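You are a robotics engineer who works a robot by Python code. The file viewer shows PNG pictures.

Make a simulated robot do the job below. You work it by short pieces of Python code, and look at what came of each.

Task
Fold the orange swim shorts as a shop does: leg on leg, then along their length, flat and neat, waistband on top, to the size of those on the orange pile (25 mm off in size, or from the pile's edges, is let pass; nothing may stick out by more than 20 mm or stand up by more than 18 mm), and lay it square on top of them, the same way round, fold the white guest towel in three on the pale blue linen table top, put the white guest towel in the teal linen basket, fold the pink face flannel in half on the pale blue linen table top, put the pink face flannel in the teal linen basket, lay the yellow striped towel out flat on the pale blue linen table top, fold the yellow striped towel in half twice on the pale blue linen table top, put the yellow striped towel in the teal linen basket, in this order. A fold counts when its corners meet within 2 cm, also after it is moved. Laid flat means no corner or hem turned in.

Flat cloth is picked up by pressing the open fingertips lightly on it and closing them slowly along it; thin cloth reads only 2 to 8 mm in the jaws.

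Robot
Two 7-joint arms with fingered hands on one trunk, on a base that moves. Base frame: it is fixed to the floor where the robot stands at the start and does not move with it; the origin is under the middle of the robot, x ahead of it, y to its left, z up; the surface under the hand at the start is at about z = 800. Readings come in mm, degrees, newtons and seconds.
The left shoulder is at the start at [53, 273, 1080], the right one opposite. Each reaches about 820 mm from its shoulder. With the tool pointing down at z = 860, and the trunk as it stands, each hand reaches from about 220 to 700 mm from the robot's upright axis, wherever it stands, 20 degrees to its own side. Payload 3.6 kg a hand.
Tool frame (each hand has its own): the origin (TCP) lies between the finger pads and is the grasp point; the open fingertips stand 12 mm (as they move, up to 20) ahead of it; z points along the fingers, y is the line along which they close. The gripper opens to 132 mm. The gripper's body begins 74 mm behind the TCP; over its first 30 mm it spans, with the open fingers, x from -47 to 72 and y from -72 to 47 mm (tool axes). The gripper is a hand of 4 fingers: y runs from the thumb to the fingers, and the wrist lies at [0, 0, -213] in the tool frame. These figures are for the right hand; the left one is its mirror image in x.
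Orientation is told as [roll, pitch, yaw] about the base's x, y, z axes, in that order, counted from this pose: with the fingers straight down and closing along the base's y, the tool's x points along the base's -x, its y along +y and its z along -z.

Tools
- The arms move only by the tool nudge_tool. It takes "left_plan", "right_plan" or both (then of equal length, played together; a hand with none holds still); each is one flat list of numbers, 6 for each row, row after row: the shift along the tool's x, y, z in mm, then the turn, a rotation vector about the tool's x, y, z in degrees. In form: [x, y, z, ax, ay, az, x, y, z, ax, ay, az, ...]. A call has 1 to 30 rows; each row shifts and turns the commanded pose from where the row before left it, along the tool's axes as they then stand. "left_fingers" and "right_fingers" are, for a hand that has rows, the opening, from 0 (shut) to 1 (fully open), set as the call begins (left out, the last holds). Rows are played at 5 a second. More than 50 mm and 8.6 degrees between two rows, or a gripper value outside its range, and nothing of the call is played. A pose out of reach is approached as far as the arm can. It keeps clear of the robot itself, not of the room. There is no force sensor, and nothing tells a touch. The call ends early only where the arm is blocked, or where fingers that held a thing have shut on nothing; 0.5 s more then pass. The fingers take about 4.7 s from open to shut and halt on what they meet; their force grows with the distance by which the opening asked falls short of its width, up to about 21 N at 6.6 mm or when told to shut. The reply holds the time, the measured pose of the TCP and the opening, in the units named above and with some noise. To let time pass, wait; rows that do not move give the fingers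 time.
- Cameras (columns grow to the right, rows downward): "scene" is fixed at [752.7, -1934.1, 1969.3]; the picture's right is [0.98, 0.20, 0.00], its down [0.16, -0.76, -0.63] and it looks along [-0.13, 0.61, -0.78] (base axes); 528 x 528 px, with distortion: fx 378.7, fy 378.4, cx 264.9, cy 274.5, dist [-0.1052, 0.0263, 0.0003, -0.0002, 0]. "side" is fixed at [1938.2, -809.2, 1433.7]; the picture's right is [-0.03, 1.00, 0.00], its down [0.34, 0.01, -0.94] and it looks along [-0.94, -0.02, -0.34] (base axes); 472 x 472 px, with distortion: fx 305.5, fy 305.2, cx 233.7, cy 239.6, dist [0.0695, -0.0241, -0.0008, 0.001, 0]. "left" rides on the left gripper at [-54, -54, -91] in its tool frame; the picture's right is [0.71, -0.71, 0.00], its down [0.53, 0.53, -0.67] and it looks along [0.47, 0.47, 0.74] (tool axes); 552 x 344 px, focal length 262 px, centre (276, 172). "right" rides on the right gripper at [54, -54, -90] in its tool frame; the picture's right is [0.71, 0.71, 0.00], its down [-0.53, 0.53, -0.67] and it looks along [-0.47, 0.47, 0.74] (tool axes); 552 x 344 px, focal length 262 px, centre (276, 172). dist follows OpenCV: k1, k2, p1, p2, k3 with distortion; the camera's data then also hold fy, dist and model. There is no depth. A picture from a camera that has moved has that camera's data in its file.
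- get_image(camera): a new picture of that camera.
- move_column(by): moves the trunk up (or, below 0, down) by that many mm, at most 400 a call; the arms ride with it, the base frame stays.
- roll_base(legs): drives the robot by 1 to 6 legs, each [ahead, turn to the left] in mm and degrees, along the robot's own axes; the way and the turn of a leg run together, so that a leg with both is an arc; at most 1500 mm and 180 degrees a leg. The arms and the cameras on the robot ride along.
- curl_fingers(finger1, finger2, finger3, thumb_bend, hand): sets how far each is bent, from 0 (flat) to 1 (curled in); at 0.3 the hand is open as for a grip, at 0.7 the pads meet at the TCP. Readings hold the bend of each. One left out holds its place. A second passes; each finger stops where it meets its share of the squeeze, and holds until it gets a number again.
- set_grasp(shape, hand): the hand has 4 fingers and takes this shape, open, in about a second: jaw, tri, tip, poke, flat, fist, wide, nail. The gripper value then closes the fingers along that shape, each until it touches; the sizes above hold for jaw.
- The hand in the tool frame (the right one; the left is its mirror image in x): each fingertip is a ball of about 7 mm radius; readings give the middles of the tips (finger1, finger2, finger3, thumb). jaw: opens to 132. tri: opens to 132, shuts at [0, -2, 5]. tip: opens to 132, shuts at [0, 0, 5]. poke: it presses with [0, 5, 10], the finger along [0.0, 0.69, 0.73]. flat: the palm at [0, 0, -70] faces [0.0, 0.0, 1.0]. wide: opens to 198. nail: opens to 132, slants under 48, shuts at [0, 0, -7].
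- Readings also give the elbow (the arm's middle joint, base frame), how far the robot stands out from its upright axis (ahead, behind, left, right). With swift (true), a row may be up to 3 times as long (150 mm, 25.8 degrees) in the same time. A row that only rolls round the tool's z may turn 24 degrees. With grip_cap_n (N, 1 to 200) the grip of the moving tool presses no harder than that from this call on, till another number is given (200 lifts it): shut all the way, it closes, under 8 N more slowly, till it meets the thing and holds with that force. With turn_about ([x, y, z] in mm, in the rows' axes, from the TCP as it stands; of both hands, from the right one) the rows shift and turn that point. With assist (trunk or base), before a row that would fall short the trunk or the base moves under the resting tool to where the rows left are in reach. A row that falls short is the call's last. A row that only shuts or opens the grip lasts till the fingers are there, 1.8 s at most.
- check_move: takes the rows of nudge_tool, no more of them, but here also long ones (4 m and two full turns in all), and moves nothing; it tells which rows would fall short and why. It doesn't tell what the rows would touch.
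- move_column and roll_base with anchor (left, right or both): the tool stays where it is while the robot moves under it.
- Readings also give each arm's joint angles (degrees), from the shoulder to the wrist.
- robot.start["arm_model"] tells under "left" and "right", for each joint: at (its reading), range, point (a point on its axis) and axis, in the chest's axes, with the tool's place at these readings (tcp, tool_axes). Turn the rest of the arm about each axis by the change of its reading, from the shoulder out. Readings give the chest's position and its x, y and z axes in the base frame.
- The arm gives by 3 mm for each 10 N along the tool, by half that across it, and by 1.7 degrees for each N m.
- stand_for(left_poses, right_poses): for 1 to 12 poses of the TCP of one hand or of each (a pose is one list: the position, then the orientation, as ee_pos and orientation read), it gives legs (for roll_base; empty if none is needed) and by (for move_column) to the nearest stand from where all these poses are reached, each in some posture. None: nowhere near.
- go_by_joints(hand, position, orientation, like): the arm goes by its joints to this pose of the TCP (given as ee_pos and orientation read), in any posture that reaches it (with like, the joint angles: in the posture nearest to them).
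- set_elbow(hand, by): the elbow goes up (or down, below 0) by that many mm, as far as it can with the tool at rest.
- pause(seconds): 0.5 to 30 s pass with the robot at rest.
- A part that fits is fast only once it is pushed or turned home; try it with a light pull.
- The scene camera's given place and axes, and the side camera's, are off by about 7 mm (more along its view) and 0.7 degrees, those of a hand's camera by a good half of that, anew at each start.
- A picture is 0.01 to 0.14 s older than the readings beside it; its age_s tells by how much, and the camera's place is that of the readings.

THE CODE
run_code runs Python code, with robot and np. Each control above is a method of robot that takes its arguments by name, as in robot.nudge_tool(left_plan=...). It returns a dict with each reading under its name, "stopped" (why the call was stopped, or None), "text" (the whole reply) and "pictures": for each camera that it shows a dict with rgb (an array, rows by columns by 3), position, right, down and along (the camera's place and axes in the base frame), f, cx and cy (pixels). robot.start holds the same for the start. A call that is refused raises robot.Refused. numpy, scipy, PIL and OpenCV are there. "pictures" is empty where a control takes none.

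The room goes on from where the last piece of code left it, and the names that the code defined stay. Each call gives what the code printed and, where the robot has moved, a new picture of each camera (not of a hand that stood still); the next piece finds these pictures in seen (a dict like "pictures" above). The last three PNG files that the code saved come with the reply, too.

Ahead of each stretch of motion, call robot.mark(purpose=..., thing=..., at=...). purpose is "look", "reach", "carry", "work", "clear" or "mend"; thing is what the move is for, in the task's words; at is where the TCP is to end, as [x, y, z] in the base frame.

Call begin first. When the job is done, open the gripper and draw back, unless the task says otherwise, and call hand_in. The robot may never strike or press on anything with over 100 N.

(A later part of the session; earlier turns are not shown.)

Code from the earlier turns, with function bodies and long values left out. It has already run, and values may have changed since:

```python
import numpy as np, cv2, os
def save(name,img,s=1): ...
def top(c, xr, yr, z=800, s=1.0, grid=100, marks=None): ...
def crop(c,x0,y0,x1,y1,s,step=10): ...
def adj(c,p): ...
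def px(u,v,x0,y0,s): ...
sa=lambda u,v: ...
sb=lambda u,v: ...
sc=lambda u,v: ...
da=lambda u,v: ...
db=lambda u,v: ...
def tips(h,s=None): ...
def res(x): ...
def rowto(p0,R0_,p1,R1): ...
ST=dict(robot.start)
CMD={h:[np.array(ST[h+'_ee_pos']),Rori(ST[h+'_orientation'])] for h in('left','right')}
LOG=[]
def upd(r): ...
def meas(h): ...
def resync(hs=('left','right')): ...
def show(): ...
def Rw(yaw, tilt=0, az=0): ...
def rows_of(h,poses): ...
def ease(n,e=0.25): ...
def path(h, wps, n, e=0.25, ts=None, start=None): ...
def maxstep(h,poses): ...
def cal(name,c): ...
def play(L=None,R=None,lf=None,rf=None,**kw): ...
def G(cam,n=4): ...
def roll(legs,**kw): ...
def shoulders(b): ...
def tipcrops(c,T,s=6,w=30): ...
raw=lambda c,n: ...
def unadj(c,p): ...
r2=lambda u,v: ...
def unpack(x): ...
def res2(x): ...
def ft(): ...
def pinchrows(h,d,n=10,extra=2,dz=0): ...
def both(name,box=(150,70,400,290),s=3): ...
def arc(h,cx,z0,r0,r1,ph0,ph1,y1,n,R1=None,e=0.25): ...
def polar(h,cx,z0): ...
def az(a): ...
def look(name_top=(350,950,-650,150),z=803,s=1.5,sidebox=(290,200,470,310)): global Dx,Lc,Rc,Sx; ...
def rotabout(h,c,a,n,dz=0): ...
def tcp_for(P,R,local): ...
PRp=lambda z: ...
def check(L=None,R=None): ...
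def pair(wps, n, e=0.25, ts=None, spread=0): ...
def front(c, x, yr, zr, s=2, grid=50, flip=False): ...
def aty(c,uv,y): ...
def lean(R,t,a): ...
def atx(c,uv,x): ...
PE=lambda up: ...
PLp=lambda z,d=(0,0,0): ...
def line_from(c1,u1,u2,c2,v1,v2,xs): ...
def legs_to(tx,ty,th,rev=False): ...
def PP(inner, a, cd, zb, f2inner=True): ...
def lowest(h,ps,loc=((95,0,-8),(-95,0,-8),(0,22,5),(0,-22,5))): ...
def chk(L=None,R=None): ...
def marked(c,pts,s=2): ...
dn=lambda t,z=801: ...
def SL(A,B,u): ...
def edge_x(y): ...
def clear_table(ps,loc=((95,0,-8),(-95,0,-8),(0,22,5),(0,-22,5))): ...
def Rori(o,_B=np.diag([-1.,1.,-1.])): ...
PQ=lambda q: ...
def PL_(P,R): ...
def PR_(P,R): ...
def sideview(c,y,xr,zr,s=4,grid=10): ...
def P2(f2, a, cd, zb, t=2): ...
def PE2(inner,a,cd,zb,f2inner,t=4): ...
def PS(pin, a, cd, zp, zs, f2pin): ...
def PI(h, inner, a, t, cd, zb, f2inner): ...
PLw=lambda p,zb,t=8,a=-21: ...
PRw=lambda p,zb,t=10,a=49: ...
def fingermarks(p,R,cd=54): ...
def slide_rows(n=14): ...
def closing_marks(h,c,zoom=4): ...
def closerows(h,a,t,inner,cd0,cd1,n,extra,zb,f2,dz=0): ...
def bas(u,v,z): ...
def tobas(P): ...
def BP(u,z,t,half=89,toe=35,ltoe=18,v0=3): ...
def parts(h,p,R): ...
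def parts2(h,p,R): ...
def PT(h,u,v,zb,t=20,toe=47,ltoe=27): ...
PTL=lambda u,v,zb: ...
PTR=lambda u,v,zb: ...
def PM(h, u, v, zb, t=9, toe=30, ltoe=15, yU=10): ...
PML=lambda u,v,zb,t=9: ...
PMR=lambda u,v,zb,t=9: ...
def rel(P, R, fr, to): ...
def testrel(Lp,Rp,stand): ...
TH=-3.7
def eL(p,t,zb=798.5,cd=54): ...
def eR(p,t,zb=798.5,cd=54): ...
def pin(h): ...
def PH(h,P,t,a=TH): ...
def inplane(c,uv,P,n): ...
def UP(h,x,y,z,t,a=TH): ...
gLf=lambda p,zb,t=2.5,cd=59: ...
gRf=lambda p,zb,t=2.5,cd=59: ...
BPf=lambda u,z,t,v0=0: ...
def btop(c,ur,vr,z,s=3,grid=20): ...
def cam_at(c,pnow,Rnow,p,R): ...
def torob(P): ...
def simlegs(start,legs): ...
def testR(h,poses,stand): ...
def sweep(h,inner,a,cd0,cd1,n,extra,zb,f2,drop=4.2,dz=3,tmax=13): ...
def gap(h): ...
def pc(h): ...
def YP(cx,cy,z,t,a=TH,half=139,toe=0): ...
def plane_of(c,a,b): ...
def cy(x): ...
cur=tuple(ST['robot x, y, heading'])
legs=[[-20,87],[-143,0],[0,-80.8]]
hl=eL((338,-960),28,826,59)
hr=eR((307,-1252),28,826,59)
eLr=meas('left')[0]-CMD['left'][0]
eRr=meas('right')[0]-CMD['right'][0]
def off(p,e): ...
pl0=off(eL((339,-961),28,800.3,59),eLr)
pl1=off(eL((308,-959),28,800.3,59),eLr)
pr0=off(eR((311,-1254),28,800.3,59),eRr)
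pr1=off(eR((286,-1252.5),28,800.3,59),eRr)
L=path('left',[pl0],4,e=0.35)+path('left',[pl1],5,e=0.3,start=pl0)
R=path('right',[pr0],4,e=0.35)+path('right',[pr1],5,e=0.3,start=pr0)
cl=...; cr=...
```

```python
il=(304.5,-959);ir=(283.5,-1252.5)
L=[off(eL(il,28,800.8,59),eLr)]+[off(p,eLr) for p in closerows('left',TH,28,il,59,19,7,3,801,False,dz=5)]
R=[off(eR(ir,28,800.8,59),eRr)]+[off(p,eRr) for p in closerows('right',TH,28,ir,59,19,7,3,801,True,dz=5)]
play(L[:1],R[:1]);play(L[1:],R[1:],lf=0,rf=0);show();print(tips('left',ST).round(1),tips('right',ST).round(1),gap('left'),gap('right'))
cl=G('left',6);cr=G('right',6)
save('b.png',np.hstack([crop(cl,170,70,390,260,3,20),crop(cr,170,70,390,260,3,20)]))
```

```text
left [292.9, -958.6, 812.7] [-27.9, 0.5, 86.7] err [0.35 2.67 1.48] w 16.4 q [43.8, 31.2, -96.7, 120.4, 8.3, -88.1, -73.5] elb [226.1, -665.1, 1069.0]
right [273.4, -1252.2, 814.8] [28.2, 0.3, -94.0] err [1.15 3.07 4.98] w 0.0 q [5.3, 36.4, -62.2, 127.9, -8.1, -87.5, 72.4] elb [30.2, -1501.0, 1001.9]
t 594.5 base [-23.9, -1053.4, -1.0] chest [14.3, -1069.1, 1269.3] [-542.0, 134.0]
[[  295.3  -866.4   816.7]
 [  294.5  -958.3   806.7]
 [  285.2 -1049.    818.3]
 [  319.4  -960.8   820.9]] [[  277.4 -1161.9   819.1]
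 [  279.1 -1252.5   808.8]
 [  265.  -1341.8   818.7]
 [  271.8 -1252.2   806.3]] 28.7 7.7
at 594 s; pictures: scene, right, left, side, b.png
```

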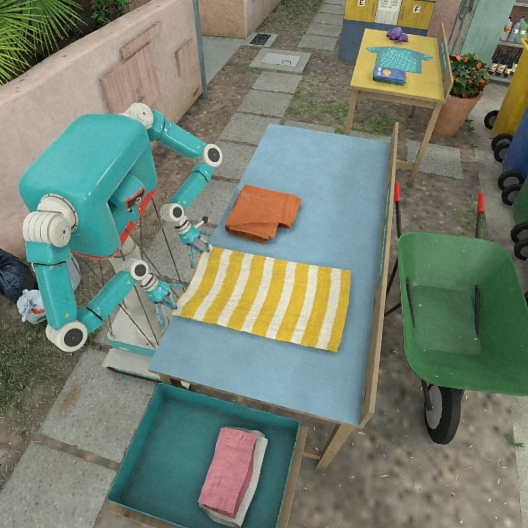

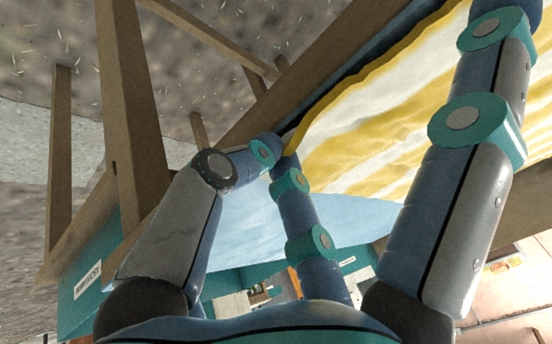

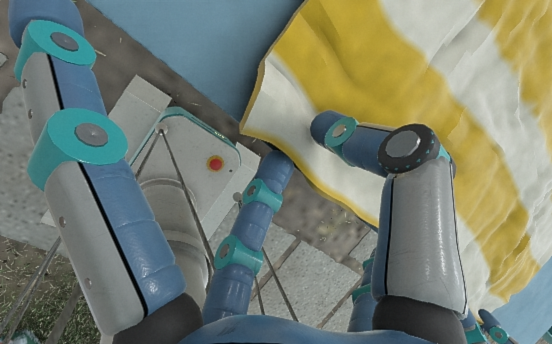

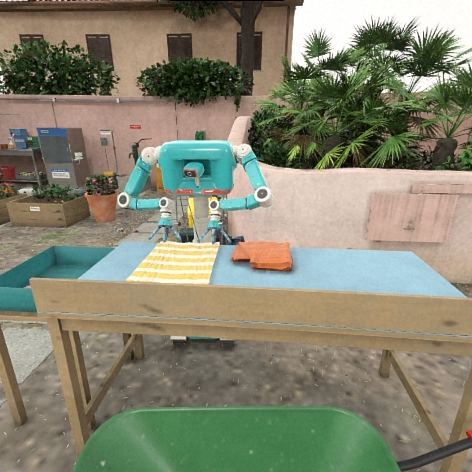

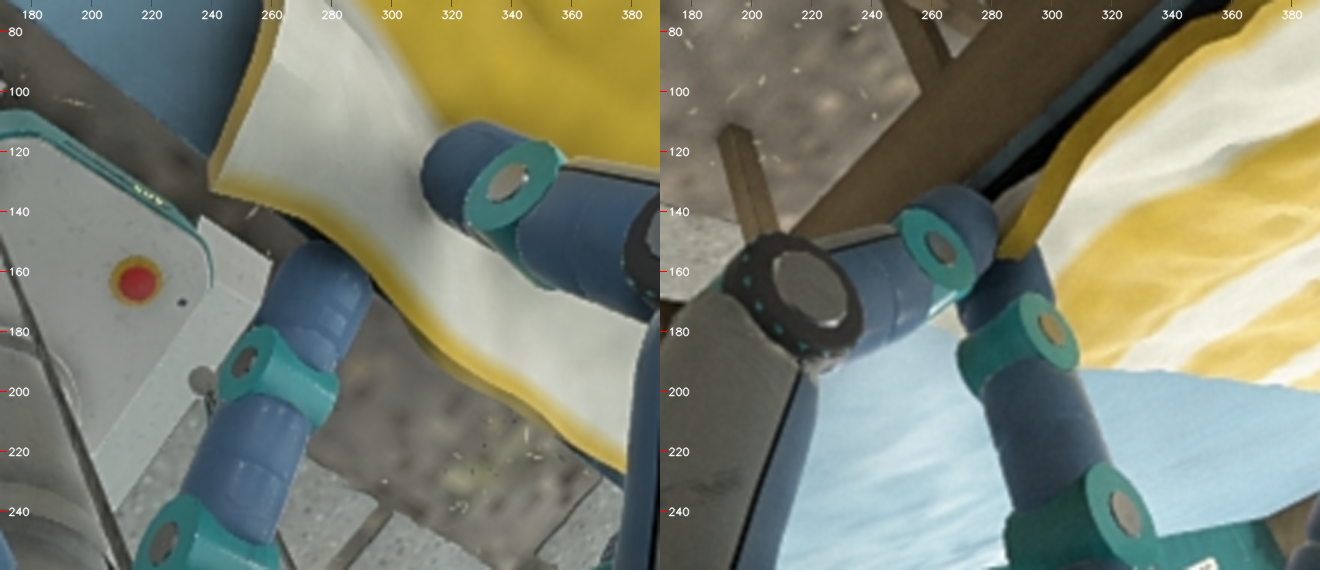

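```python
upd(robot.pause(seconds=0.8));show();print(tips('left',ST).round(1),tips('right',ST).round(1),gap('left'),gap('right'),ST['left_bend'],ST['right_bend'])
cl=G('left',6);cr=G('right',6);cs=G('scene',10)
save('b.png',np.hstack([crop(cl,170,70,390,260,3,20),crop(cr,170,70,390,260,3,20)]))
save('a.png',top(cs,(230,430),(-1340,-880),803,2.5,20))
```

```text
left [293.0, -958.6, 813.0] [-27.9, 0.5, 86.7] err [0.45 2.67 1.78] w 16.5 q [43.9, 31.2, -96.7, 120.4, 8.3, -88.1, -73.5] elb [226.1, -665.1, 1069.0]
right [273.3, -1252.1, 814.8] [28.1, 0.3, -94.0] err [1.05 3.17 4.98] w 0.0 q [5.3, 36.4, -62.1, 127.9, -8.0, -87.5, 72.4] elb [30.2, -1501.0, 1001.9]
t 595.3 base [-23.9, -1053.4, -1.0] chest [14.3, -1069.1, 1269.3] [-542.0, 134.0]
[[  296.5  -869.4   815.4]
 [  295.6  -958.4   806.2]
 [  286.9 -1047.3   816.4]
 [  319.5  -960.8   821.2]] [[  280.  -1174.7   812.8]
 [  279.  -1252.4   808.8]
 [  268.8 -1332.3   812.6]
 [  271.7 -1252.1   806.3]] 28.3 7.7 [0.12, 0.71, 0.12, 0.57] [0.25, 0.68, 0.23, 0.7]
at 595 s; pictures: scene, side, b.png, a.png
```

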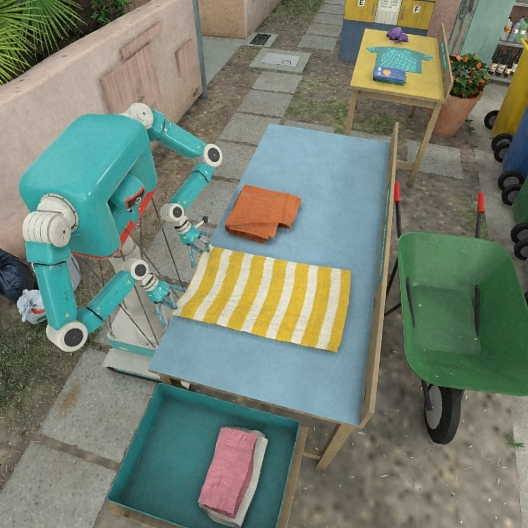

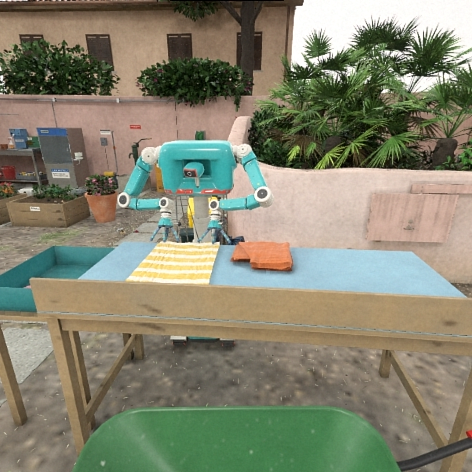

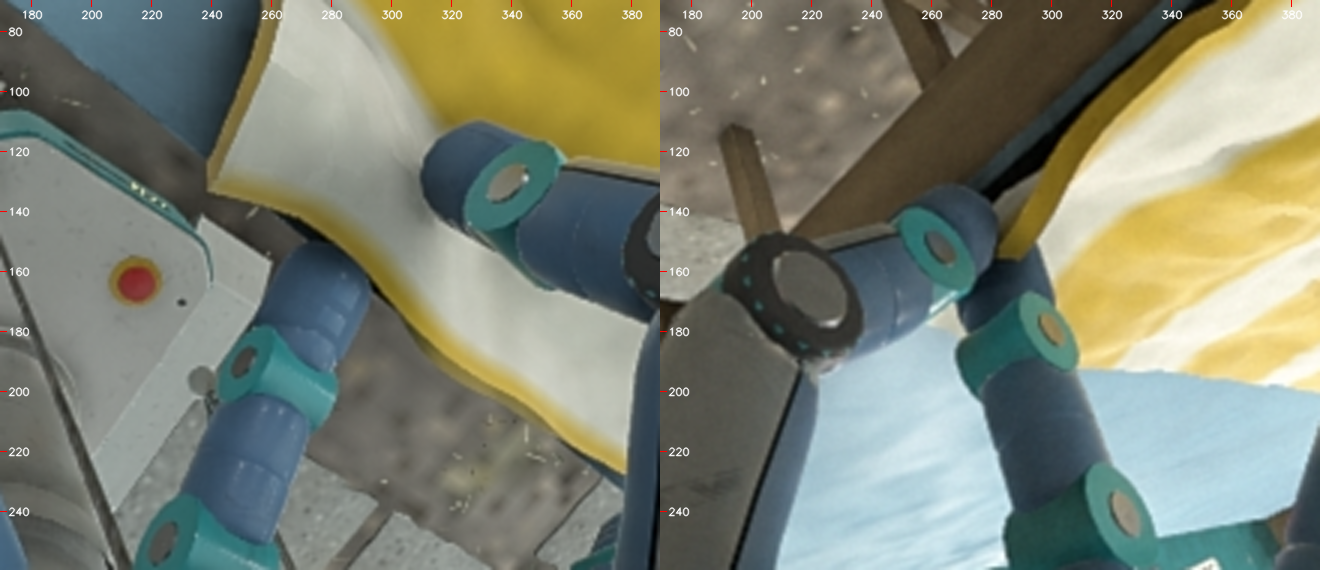

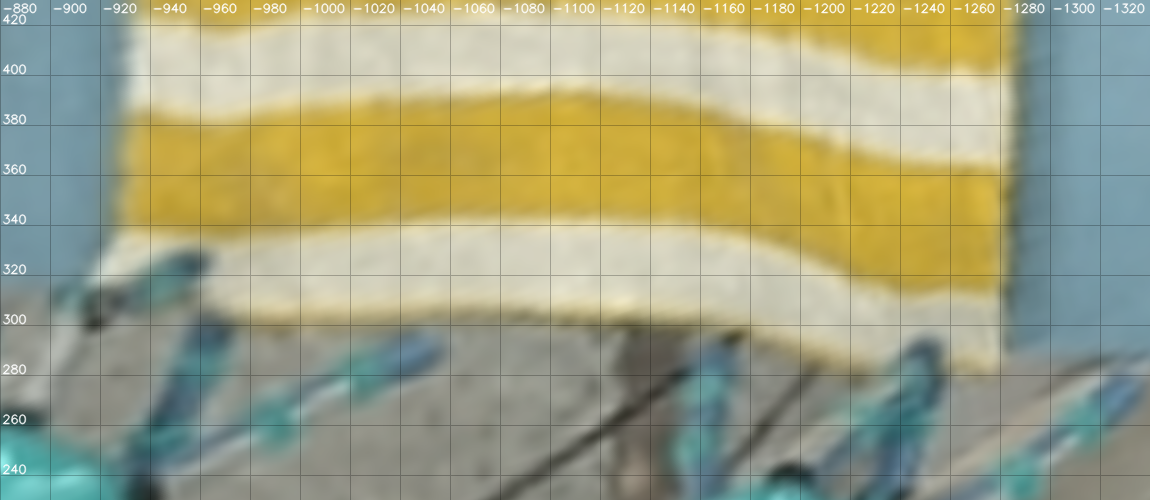

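```python
robot.mark(purpose='mend',thing='yellow striped towel',at=[270.,-1252.,812.])
hl=off(eL((326,-961),28,816,59),eLr);hr=off(eR((302,-1254),28,816,59),eRr)
L=path('left',[(CMD['left'][0]+np.array([-2,0,3]),CMD['left'][1]),hl],8,e=0.2,ts=[4,8]);R=path('right',[(CMD['right'][0]+np.array([-2,0,2]),CMD['right'][1]),hr],8,e=0.2,ts=[5,8])
print(hl[0],CMD['left'][0],hr[0],CMD['right'][0])
play(L,R,lf=0.34,rf=0.34);show();print(tips('left',ST).round(1),tips('right',ST).round(1),gap('left'),gap('right'))
cl=G('left',6);cr=G('right',6);cs=G('scene',10)
save('b.png',np.hstack([crop(cl,170,70,390,260,3,20),crop(cr,170,70,390,260,3,20)]))
save('a.png',np.hstack([top(cl,(240,370),(-1020,-890),804,4.5,10),top(cr,(220,350),(-1320,-1190),804,4.5,10)]))
save('c.png',top(cs,(230,430),(-1340,-880),803,2.5,20))
```

```text
[ 296.43 -962.14  811.83] [ 292.55 -961.27  811.22] [  273.13 -1255.64   810.43] [  272.25 -1255.27   809.82]
left [297.9, -959.9, 813.9] [-28.0, 0.5, 86.8] err [1.47 2.24 2.07] w 45.6 q [44.3, 31.1, -96.2, 120.0, 8.9, -87.8, -73.8] elb [228.1, -665.8, 1069.9]
right [274.0, -1252.2, 813.8] [28.0, 0.2, -94.0] err [0.87 3.44 3.37] w 47.3 q [5.4, 36.3, -62.1, 127.7, -7.9, -87.6, 72.3] elb [31.0, -1501.1, 1001.9]
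t 597.4 base [-23.9, -1053.4, -1.0] chest [14.4, -1069.2, 1269.3] [-542.0, 134.0]
[[  299.6  -865.    820.7]
 [  273.8  -958.8   796.4]
 [  289.4 -1052.8   821.3]
 [  325.9  -961.8   822.9]] [[  276.8 -1158.4   820.5]
 [  301.7 -1253.9   822.8]
 [  265.  -1344.1   817.7]
 [  249.7 -1250.6   795.1]] 58.5 59.0
at 597 s; pictures: scene, right, left, side, b.png, a.png, c.png
```

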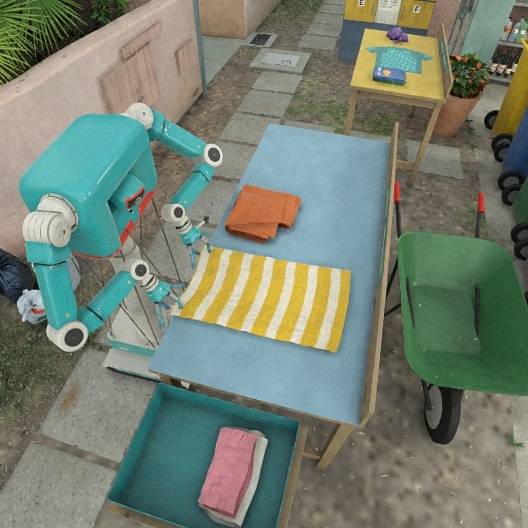

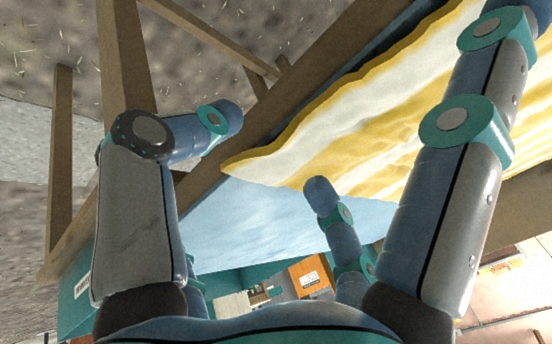

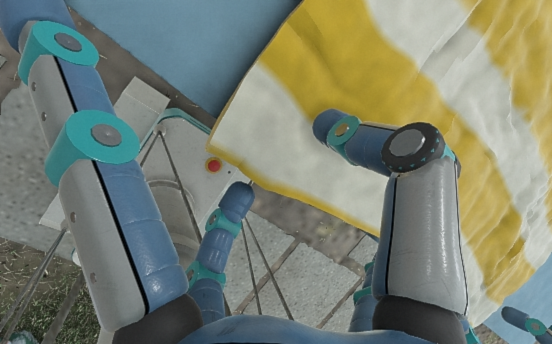

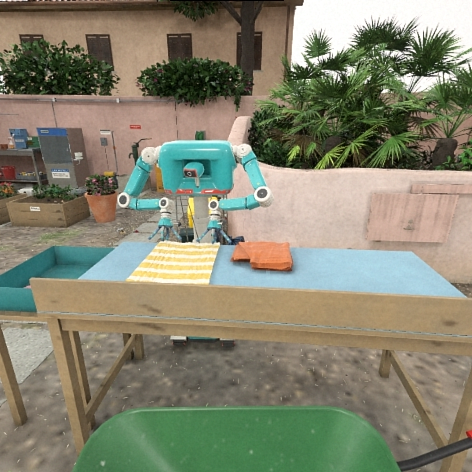

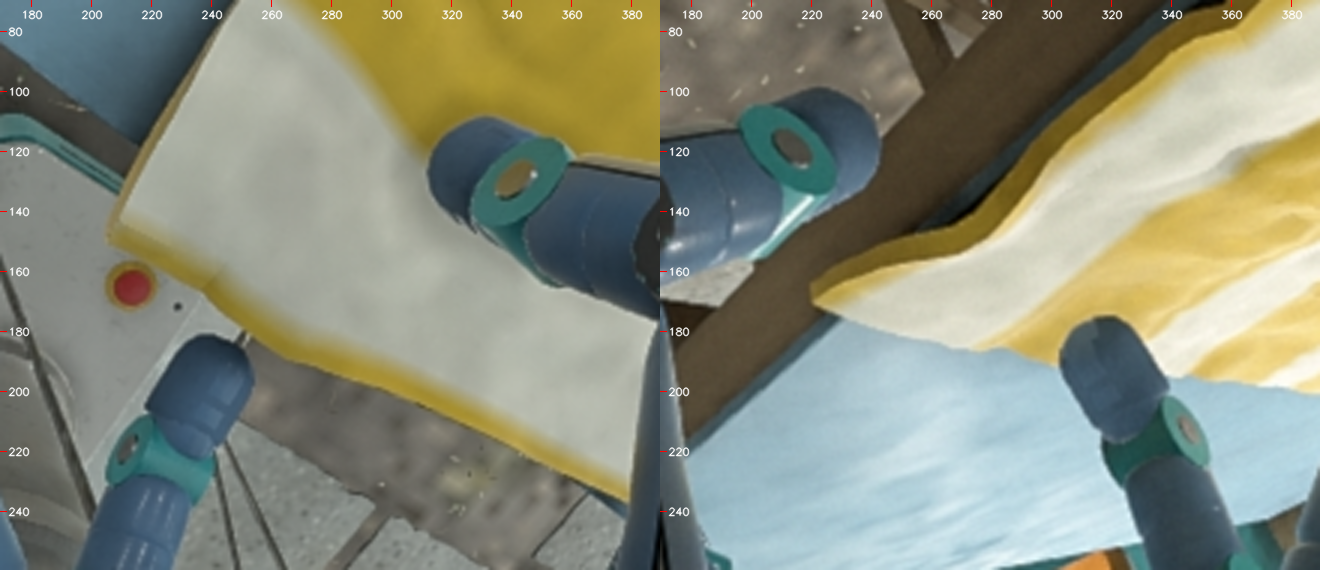

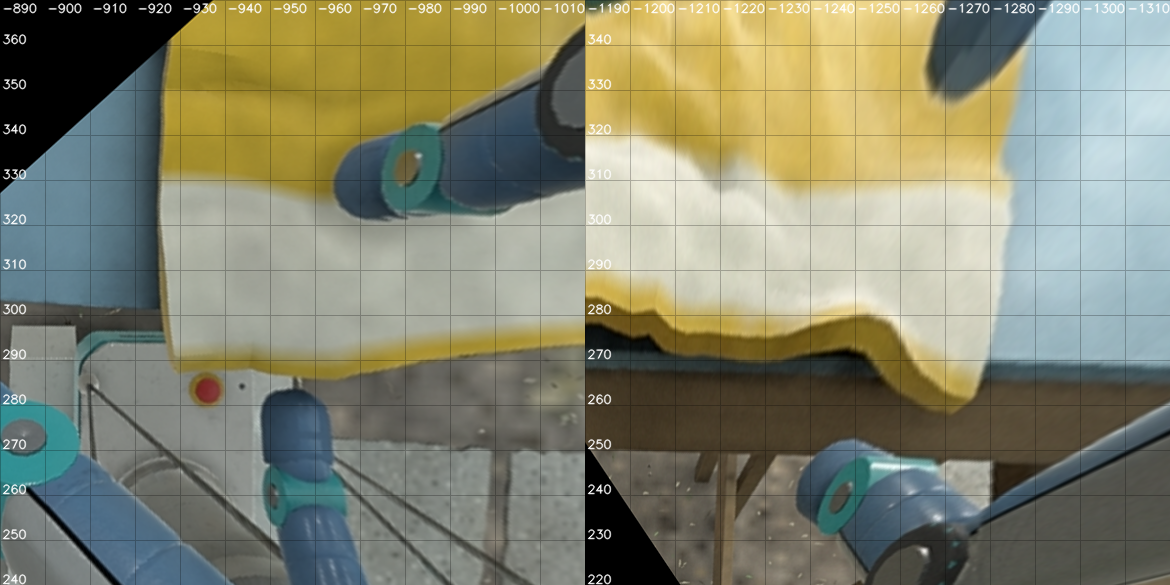

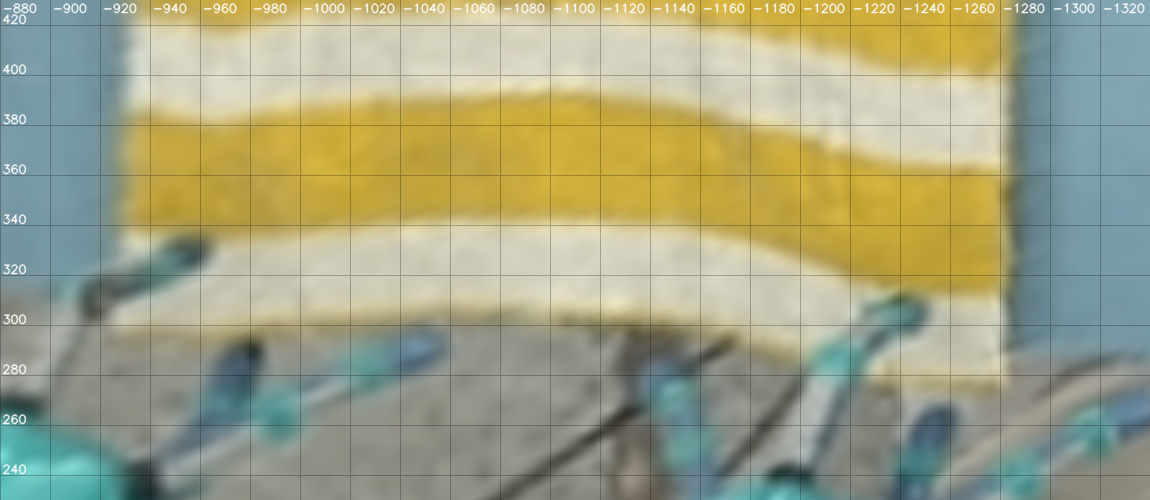

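```python
pl0=off(eL((317,-961),28,801.3,59),eLr);pl1=off(eL((304,-960),28,801.3,59),eLr)
pr0=off(eR((297,-1254),28,799.8,59),eRr);pr1=off(eR((284,-1253),28,799.8,59),eRr)
L=path('left',[pl0],3,e=0.35)+path('left',[pl1],3,e=0.3,start=pl0)
R=path('right',[pr0],3,e=0.35)+path('right',[pr1],3,e=0.3,start=pr0)
play(L,R);show();print(tips('left',ST).round(1),tips('right',ST).round(1),gap('left'),gap('right'))
cl=G('left',6);cr=G('right',6);cs=G('scene',10)
save('b.png',np.hstack([crop(cl,170,70,390,260,3,20),crop(cr,170,70,390,260,3,20)]))
save('a.png',np.hstack([top(cl,(240,370),(-1020,-890),804,4.5,10),top(cr,(220,350),(-1320,-1190),804,4.5,10)]))
save('c.png',top(cs,(230,430),(-1340,-880),803,2.5,20))
```

```text
left [277.6, -960.2, 800.7] [-28.5, 0.7, 86.7] err [3.17 0.94 3.57] w 45.5 q [41.7, 29.9, -98.7, 119.3, 4.8, -88.5, -72.1] elb [216.9, -668.0, 1057.0]
right [255.9, -1250.9, 798.2] [28.1, 0.2, -94.0] err [0.77 3.74 3.97] w 46.5 q [2.5, 36.1, -63.8, 126.1, -11.7, -85.1, 73.2] elb [14.0, -1499.9, 999.1]
t 599.1 base [-23.9, -1053.4, -1.0] chest [14.4, -1069.3, 1269.3] [-542.0, 134.0]
[[  279.4  -865.3   807.1]
 [  253.7  -959.1   783. ]
 [  268.9 -1053.1   808.4]
 [  307.9  -962.1   810.7]] [[  258.7 -1157.1   804.9]
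 [  285.8 -1253.1   806.7]
 [  246.  -1344.1   804. ]
 [  231.6 -1249.3   779.4]] 61.0 60.8
at 599 s; pictures: scene, right, left, side, b.png, a.png, c.png
```

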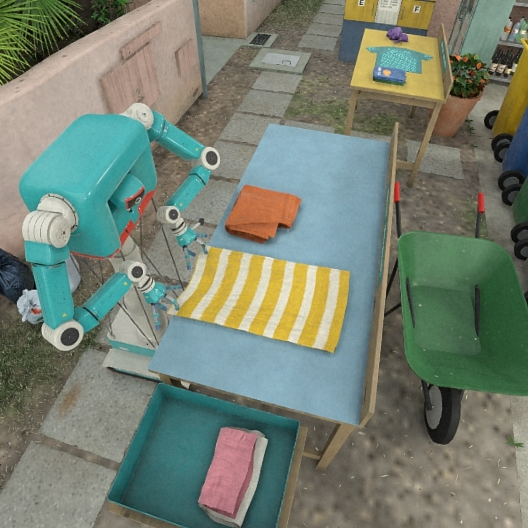

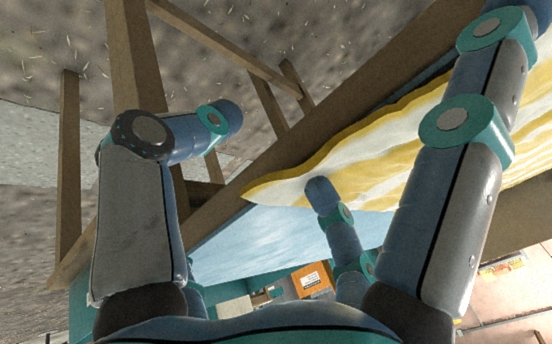

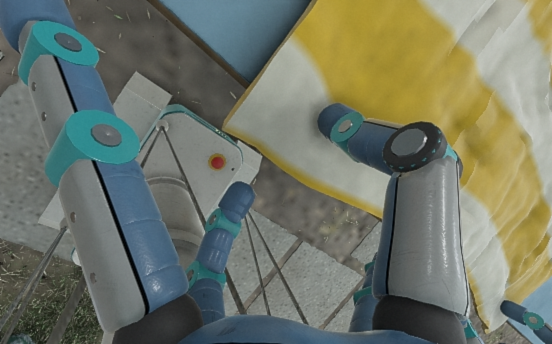

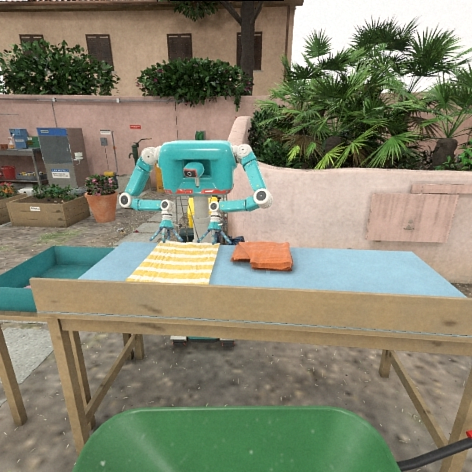

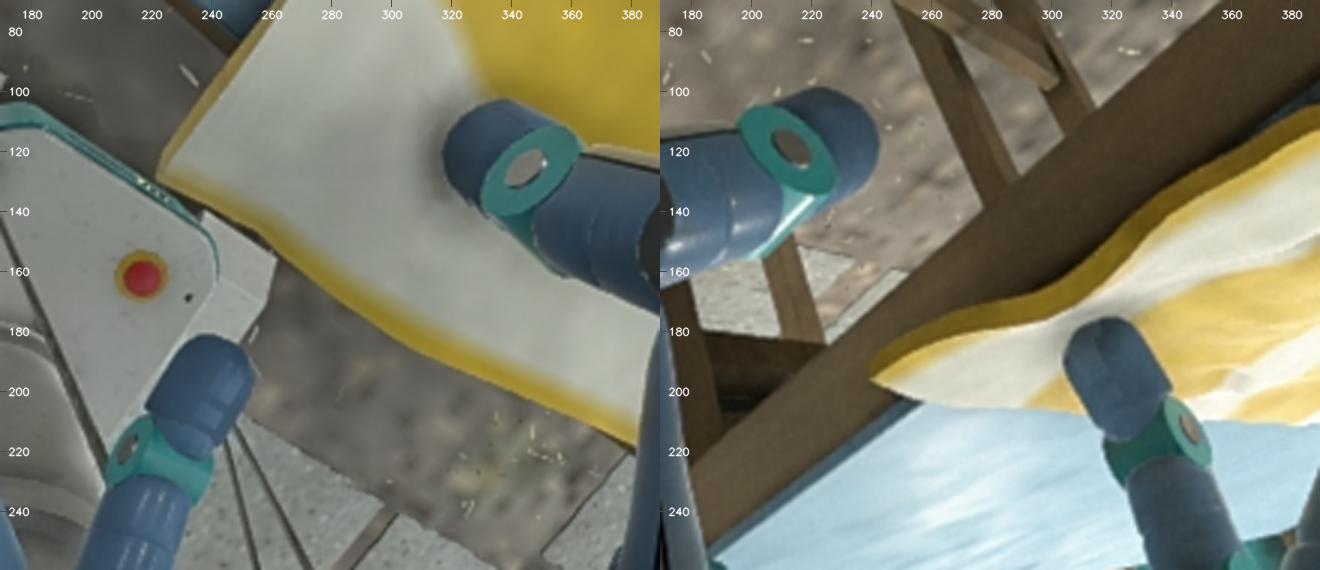

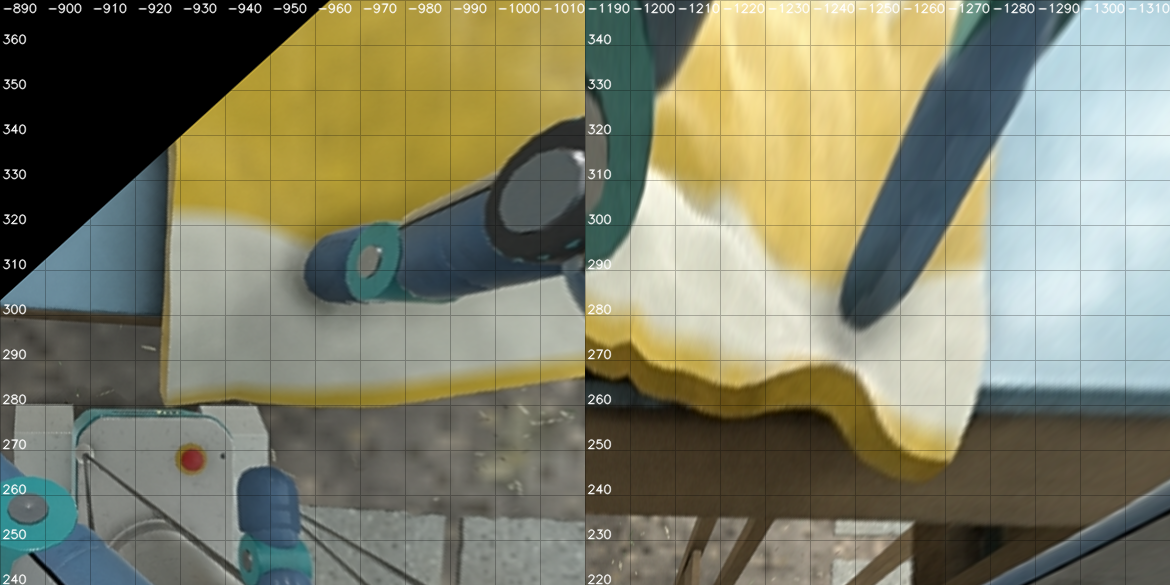

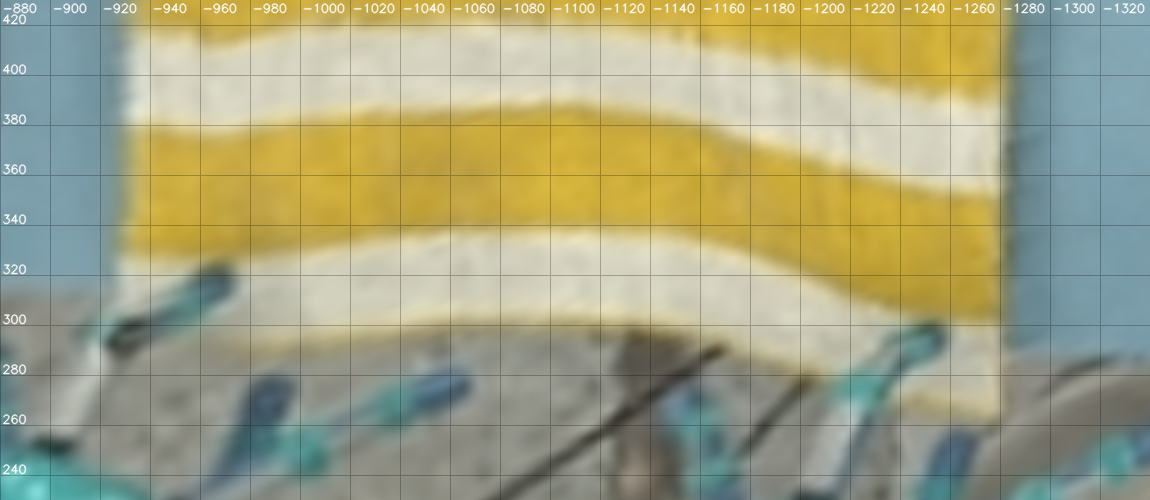

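```python
il=(300.5,-960);ir=(283,-1253)
L0=[off(eL((300,-960),28,802,59),eLr),off(eL(il,30,804.3,59),eLr)]
R0=[off(eR(ir,29,800,59),eRr),off(eR(ir,30,800.3,59),eRr)]
L=[off(p,eLr) for p in closerows('left',TH,30,il,59,16,8,2,804.3,False,dz=1)]
R=[off(p,eRr) for p in closerows('right',TH,30,ir,59,16,8,2,800.3,True,dz=1)]
if check(L0+L,R0+R):
    play(L0,R0);print(tips('left',ST).round(1)[3],gap('left'))
    play(L,R,lf=0,rf=0);show();print(tips('left',ST).round(1),tips('right',ST).round(1),gap('left'),gap('right'))
    cl=G('left',6);cr=G('right',6)
    save('b.png',np.hstack([crop(cl,170,70,390,260,3,20),crop(cr,170,70,390,260,3,20)]))
```

```text
left n 12 max step 4.1 2.0
right n 12 max step 2.9 1.0
every row is in reach
[ 299.  -960.6  810.7] 56.5
left [291.3, -960.2, 812.6] [-29.8, 0.4, 86.5] err [1.44 2.16 1.7 ] w 8.1 q [43.4, 30.5, -97.8, 120.3, 5.6, -89.1, -72.8] elb [223.8, -668.0, 1065.1]
right [274.0, -1252.6, 809.7] [30.2, 0.4, -93.9] err [0.94 3.26 4.2 ] w 0.0 q [3.7, 36.3, -62.3, 126.8, -11.5, -85.1, 72.5] elb [21.2, -1501.1, 1000.0]
t 602.6 base [-23.9, -1053.4, -1.0] chest [14.4, -1069.2, 1269.3] [-542.0, 134.0]
[[  295.7  -872.6   813.7]
 [  302.5  -960.9   816.1]
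 [  283.5 -1049.9   817.1]
 [  308.6  -961.6   818.7]] [[  280.3 -1167.7   810.6]
 [  286.1 -1253.8   807.6]
 [  266.9 -1339.5   809.9]
 [  274.6 -1252.    802.3]] 6.7 12.9
at 603 s; pictures: scene, right, left, side, b.png
```

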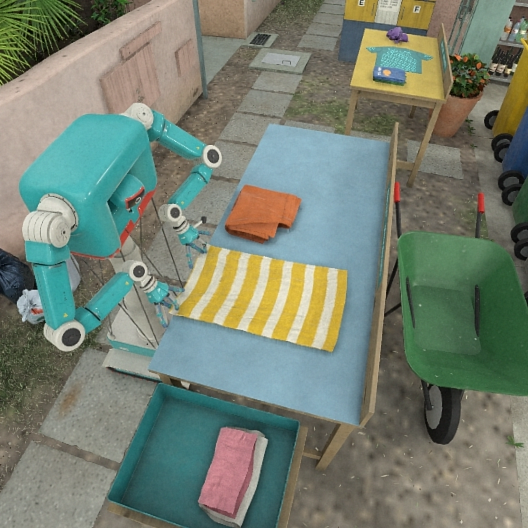

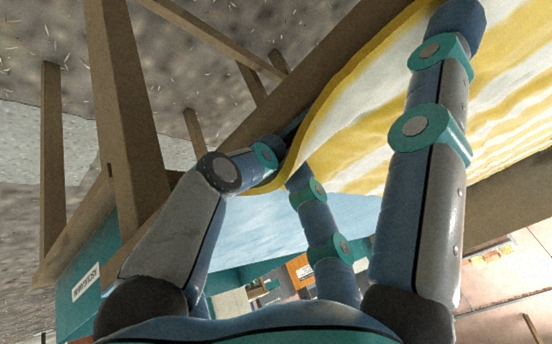

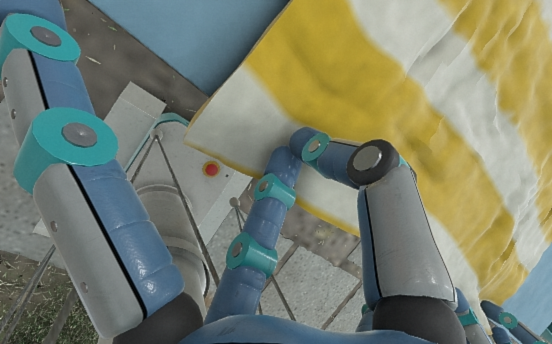

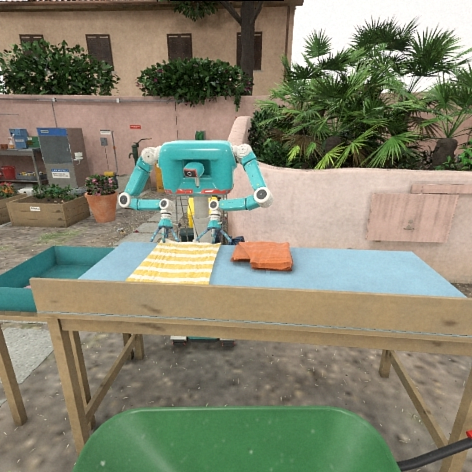

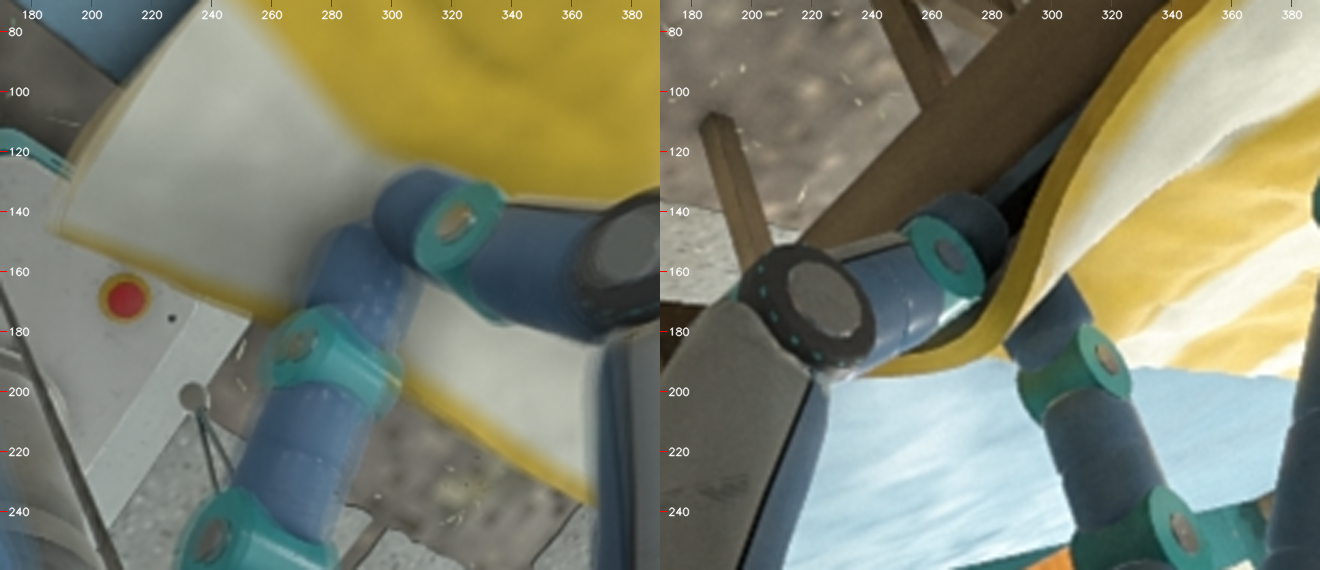

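```python
cl=G('left',8);cs=G('scene',12);print(ST['left_bend'],ST['left_fingertips'])
save('a.png',crop(cl,150,50,400,260,4,20))
save('b.png',np.hstack([top(cl,(240,370),(-1020,-890),802,4.5,10),top(cs,(240,370),(-1020,-890),802,4.5,10)]))
for l in LOG[-7:]:print(l['t'],l['left_bend'],l['left_fingertips'][1],l['left_fingertips'][3],l['left_gripper_width'],l['right_bend'])
```

```text
[0.14, 0.76, 0.12, 0.61] [[-87.7, 0.0, -2.0], [0.0, -11.5, 2.5], [90.0, 0.1, -4.5], [0.4, -18.1, 3.3]]
591.9 [0.05, 0.56, 0.07, 0.56] [-0.1, 28.6, 4.9] [0.5, -29.1, 4.2] 44.8 [0.05, 0.57, 0.05, 0.57]
594.5 [0.1, 0.71, 0.1, 0.57] [-0.4, 1.4, 6.0] [0.7, -27.3, 5.2] 16.4 [0.13, 0.68, 0.12, 0.7]
595.3 [0.12, 0.71, 0.12, 0.57] [-0.4, 0.9, 7.2] [0.7, -27.3, 5.2] 16.5 [0.25, 0.68, 0.23, 0.7]
597.4 [0.06, 0.56, 0.07, 0.56] [0.1, 29.5, 4.1] [0.4, -29.0, 5.2] 45.6 [0.07, 0.56, 0.09, 0.56]
599.1 [0.06, 0.56, 0.07, 0.56] [0.1, 29.5, 4.1] [0.3, -31.5, 5.7] 45.5 [0.07, 0.55, 0.08, 0.56]
600.0 [0.06, 0.56, 0.07, 0.57] [0.1, 29.5, 4.1] [-0.4, -27.0, 5.3] 43.5 [0.07, 0.57, 0.08, 0.56]
602.6 [0.14, 0.76, 0.12, 0.61] [0.0, -11.5, 2.5] [0.4, -18.1, 3.3] 8.1 [0.16, 0.67, 0.15, 0.7]
at 603 s; pictures: a.png, b.png
```

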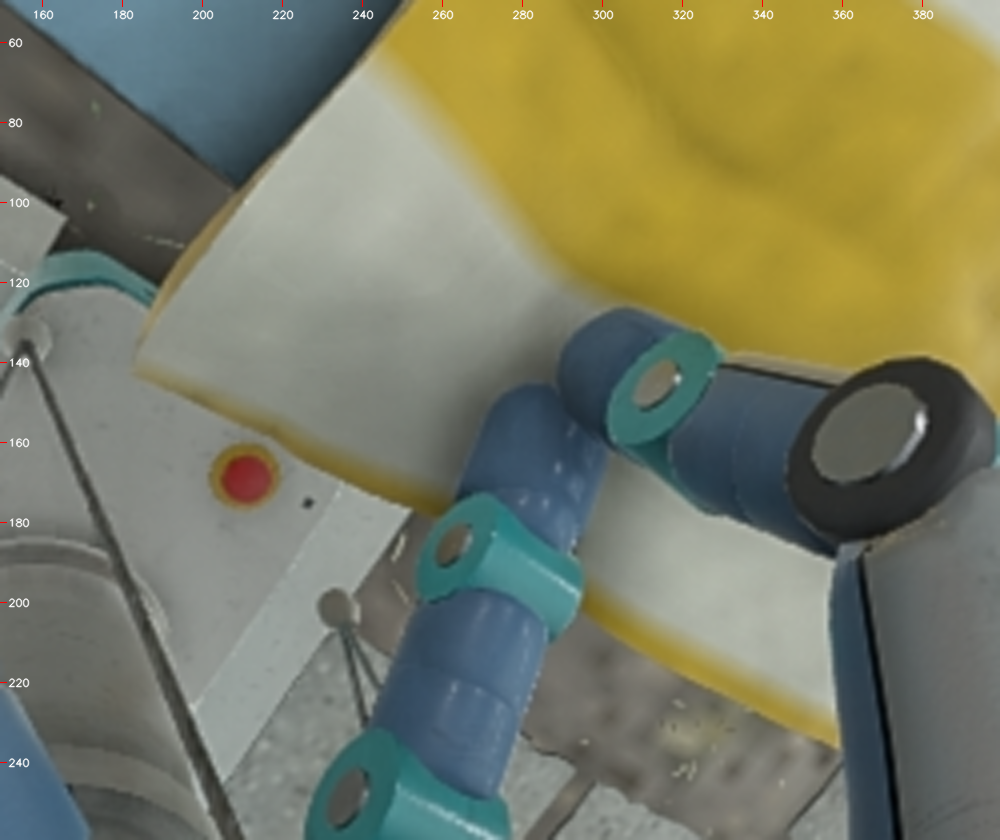

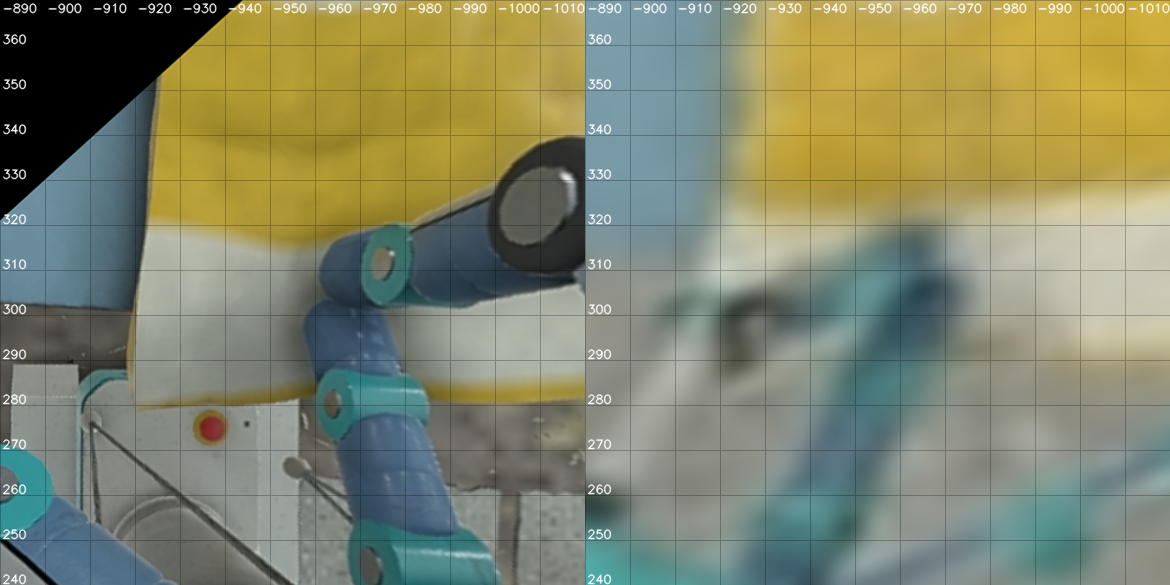

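```python
def PO(h,outer,zc,t,cd,a=TH,f2inner=None):
    # pose by the centre of the outer (lower) fingertip
    if f2inner is None:f2inner=(h=='right')
    R=lean(Rw(a-90 if f2inner else a+90),t,a);return (tcp_for([outer[0],outer[1],zc],R,[0,-cd/2 if f2inner else cd/2,5]),R)
A=off(PO('left',(259,-957),796,30,69),eLr);B=off(PO('left',(265,-957),780,31,69),eLr);C=off(PO('left',(286,-958),782,31,69),eLr)
print(CMD['left'][0],A[0],B[0],C[0])
L=path('left',[A],6,e=0.3)+path('left',[B,C],7,e=0.25,start=A)
if check(L,None):
    play(L,None,lf=0.42);show();print(tips('left',ST).round(1),gap('left'),gap('right'))
    cl=G('left',6)
    save('a.png',crop(cl,150,50,400,260,4,20))
```

```text
[ 289.86 -962.36  810.9 ] [ 285.09 -961.73  815.85] [ 290.71 -961.71  800.32] [ 311.71 -962.71  802.32]
left n 13 max step 7.6 0.4
every row is in reach
left [313.4, -960.2, 803.6] [-30.8, 0.5, 86.8] err [1.69 2.51 1.28] w 55.2 q [44.1, 30.7, -96.9, 116.5, 5.8, -85.5, -73.5] elb [228.2, -668.1, 1067.8]
right [273.7, -1252.6, 809.7] [30.2, 0.4, -93.9] err [0.64 3.26 4.2 ] w 0.0 q [3.7, 36.3, -62.4, 126.9, -11.5, -85.1, 72.5] elb [21.2, -1501.1, 1000.0]
t 606.9 base [-23.9, -1053.4, -1.0] chest [14.4, -1069.2, 1269.3] [-542.0, 134.0]
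[[  313.3  -863.7   811.6]
 [  285.   -958.6   781. ]
 [  303.  -1055.2   813.2]
 [  345.4  -961.2   816.5]] 70.1 12.9
at 607 s; pictures: scene, left, side, a.png
```

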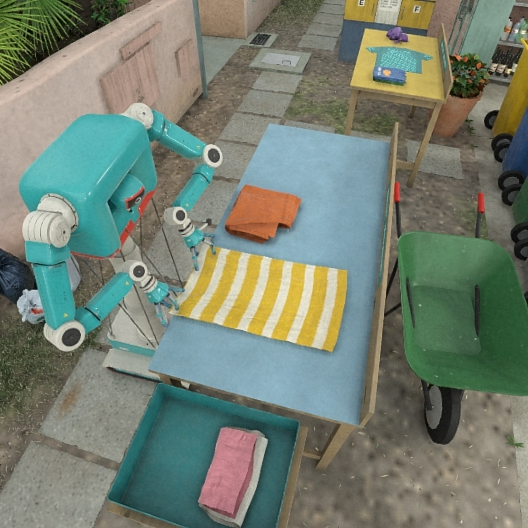

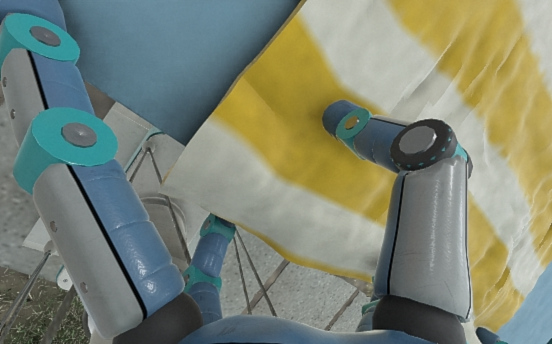

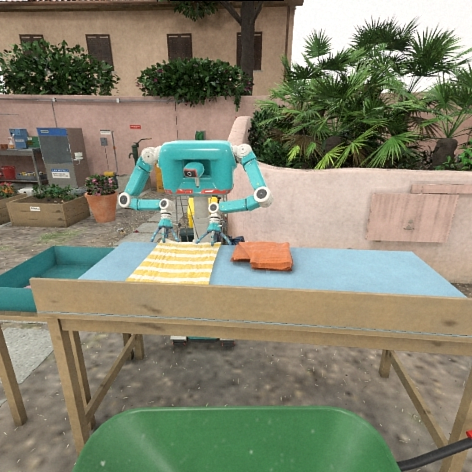

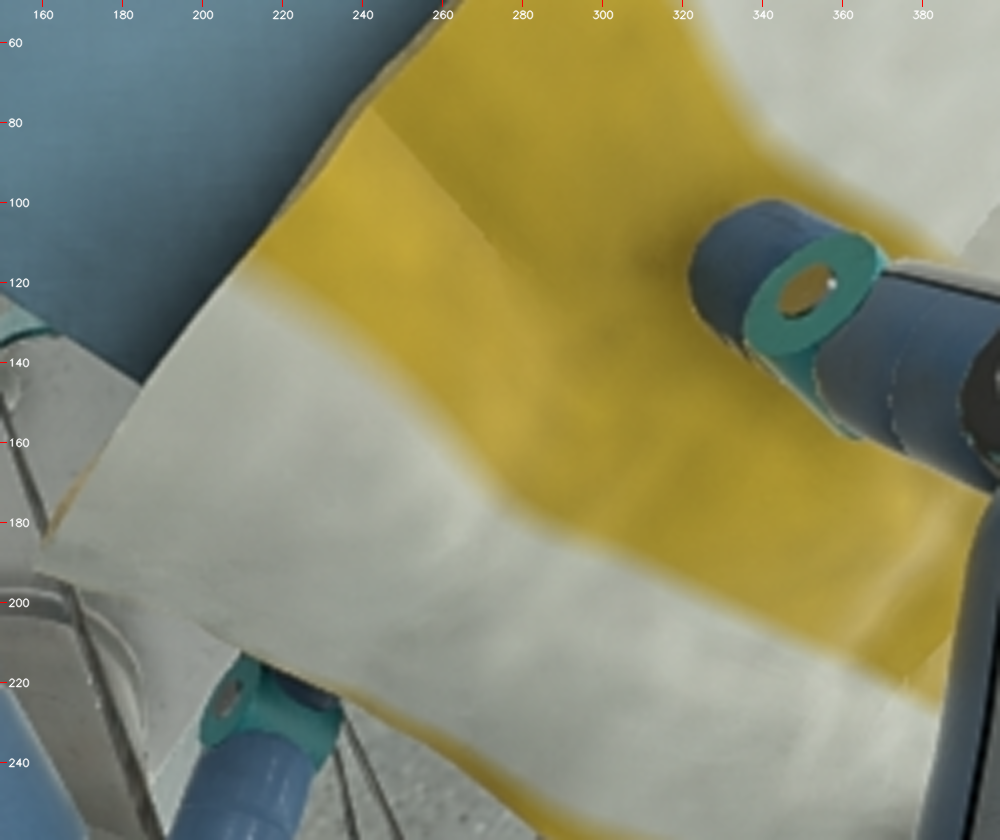

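```python
cs=G('scene',12);cr=G('right',6)
save('b.png',np.hstack([top(cl,(240,370),(-1020,-890),804,4.5,10),top(cs,(240,370),(-1020,-890),804,4.5,10)]))
save('a.png',crop(cs,190,228,235,268,20,5))
print(cl['position'])
```

```text
[ 318.85 -901.88  907.66]
at 607 s; pictures: b.png, a.png
```

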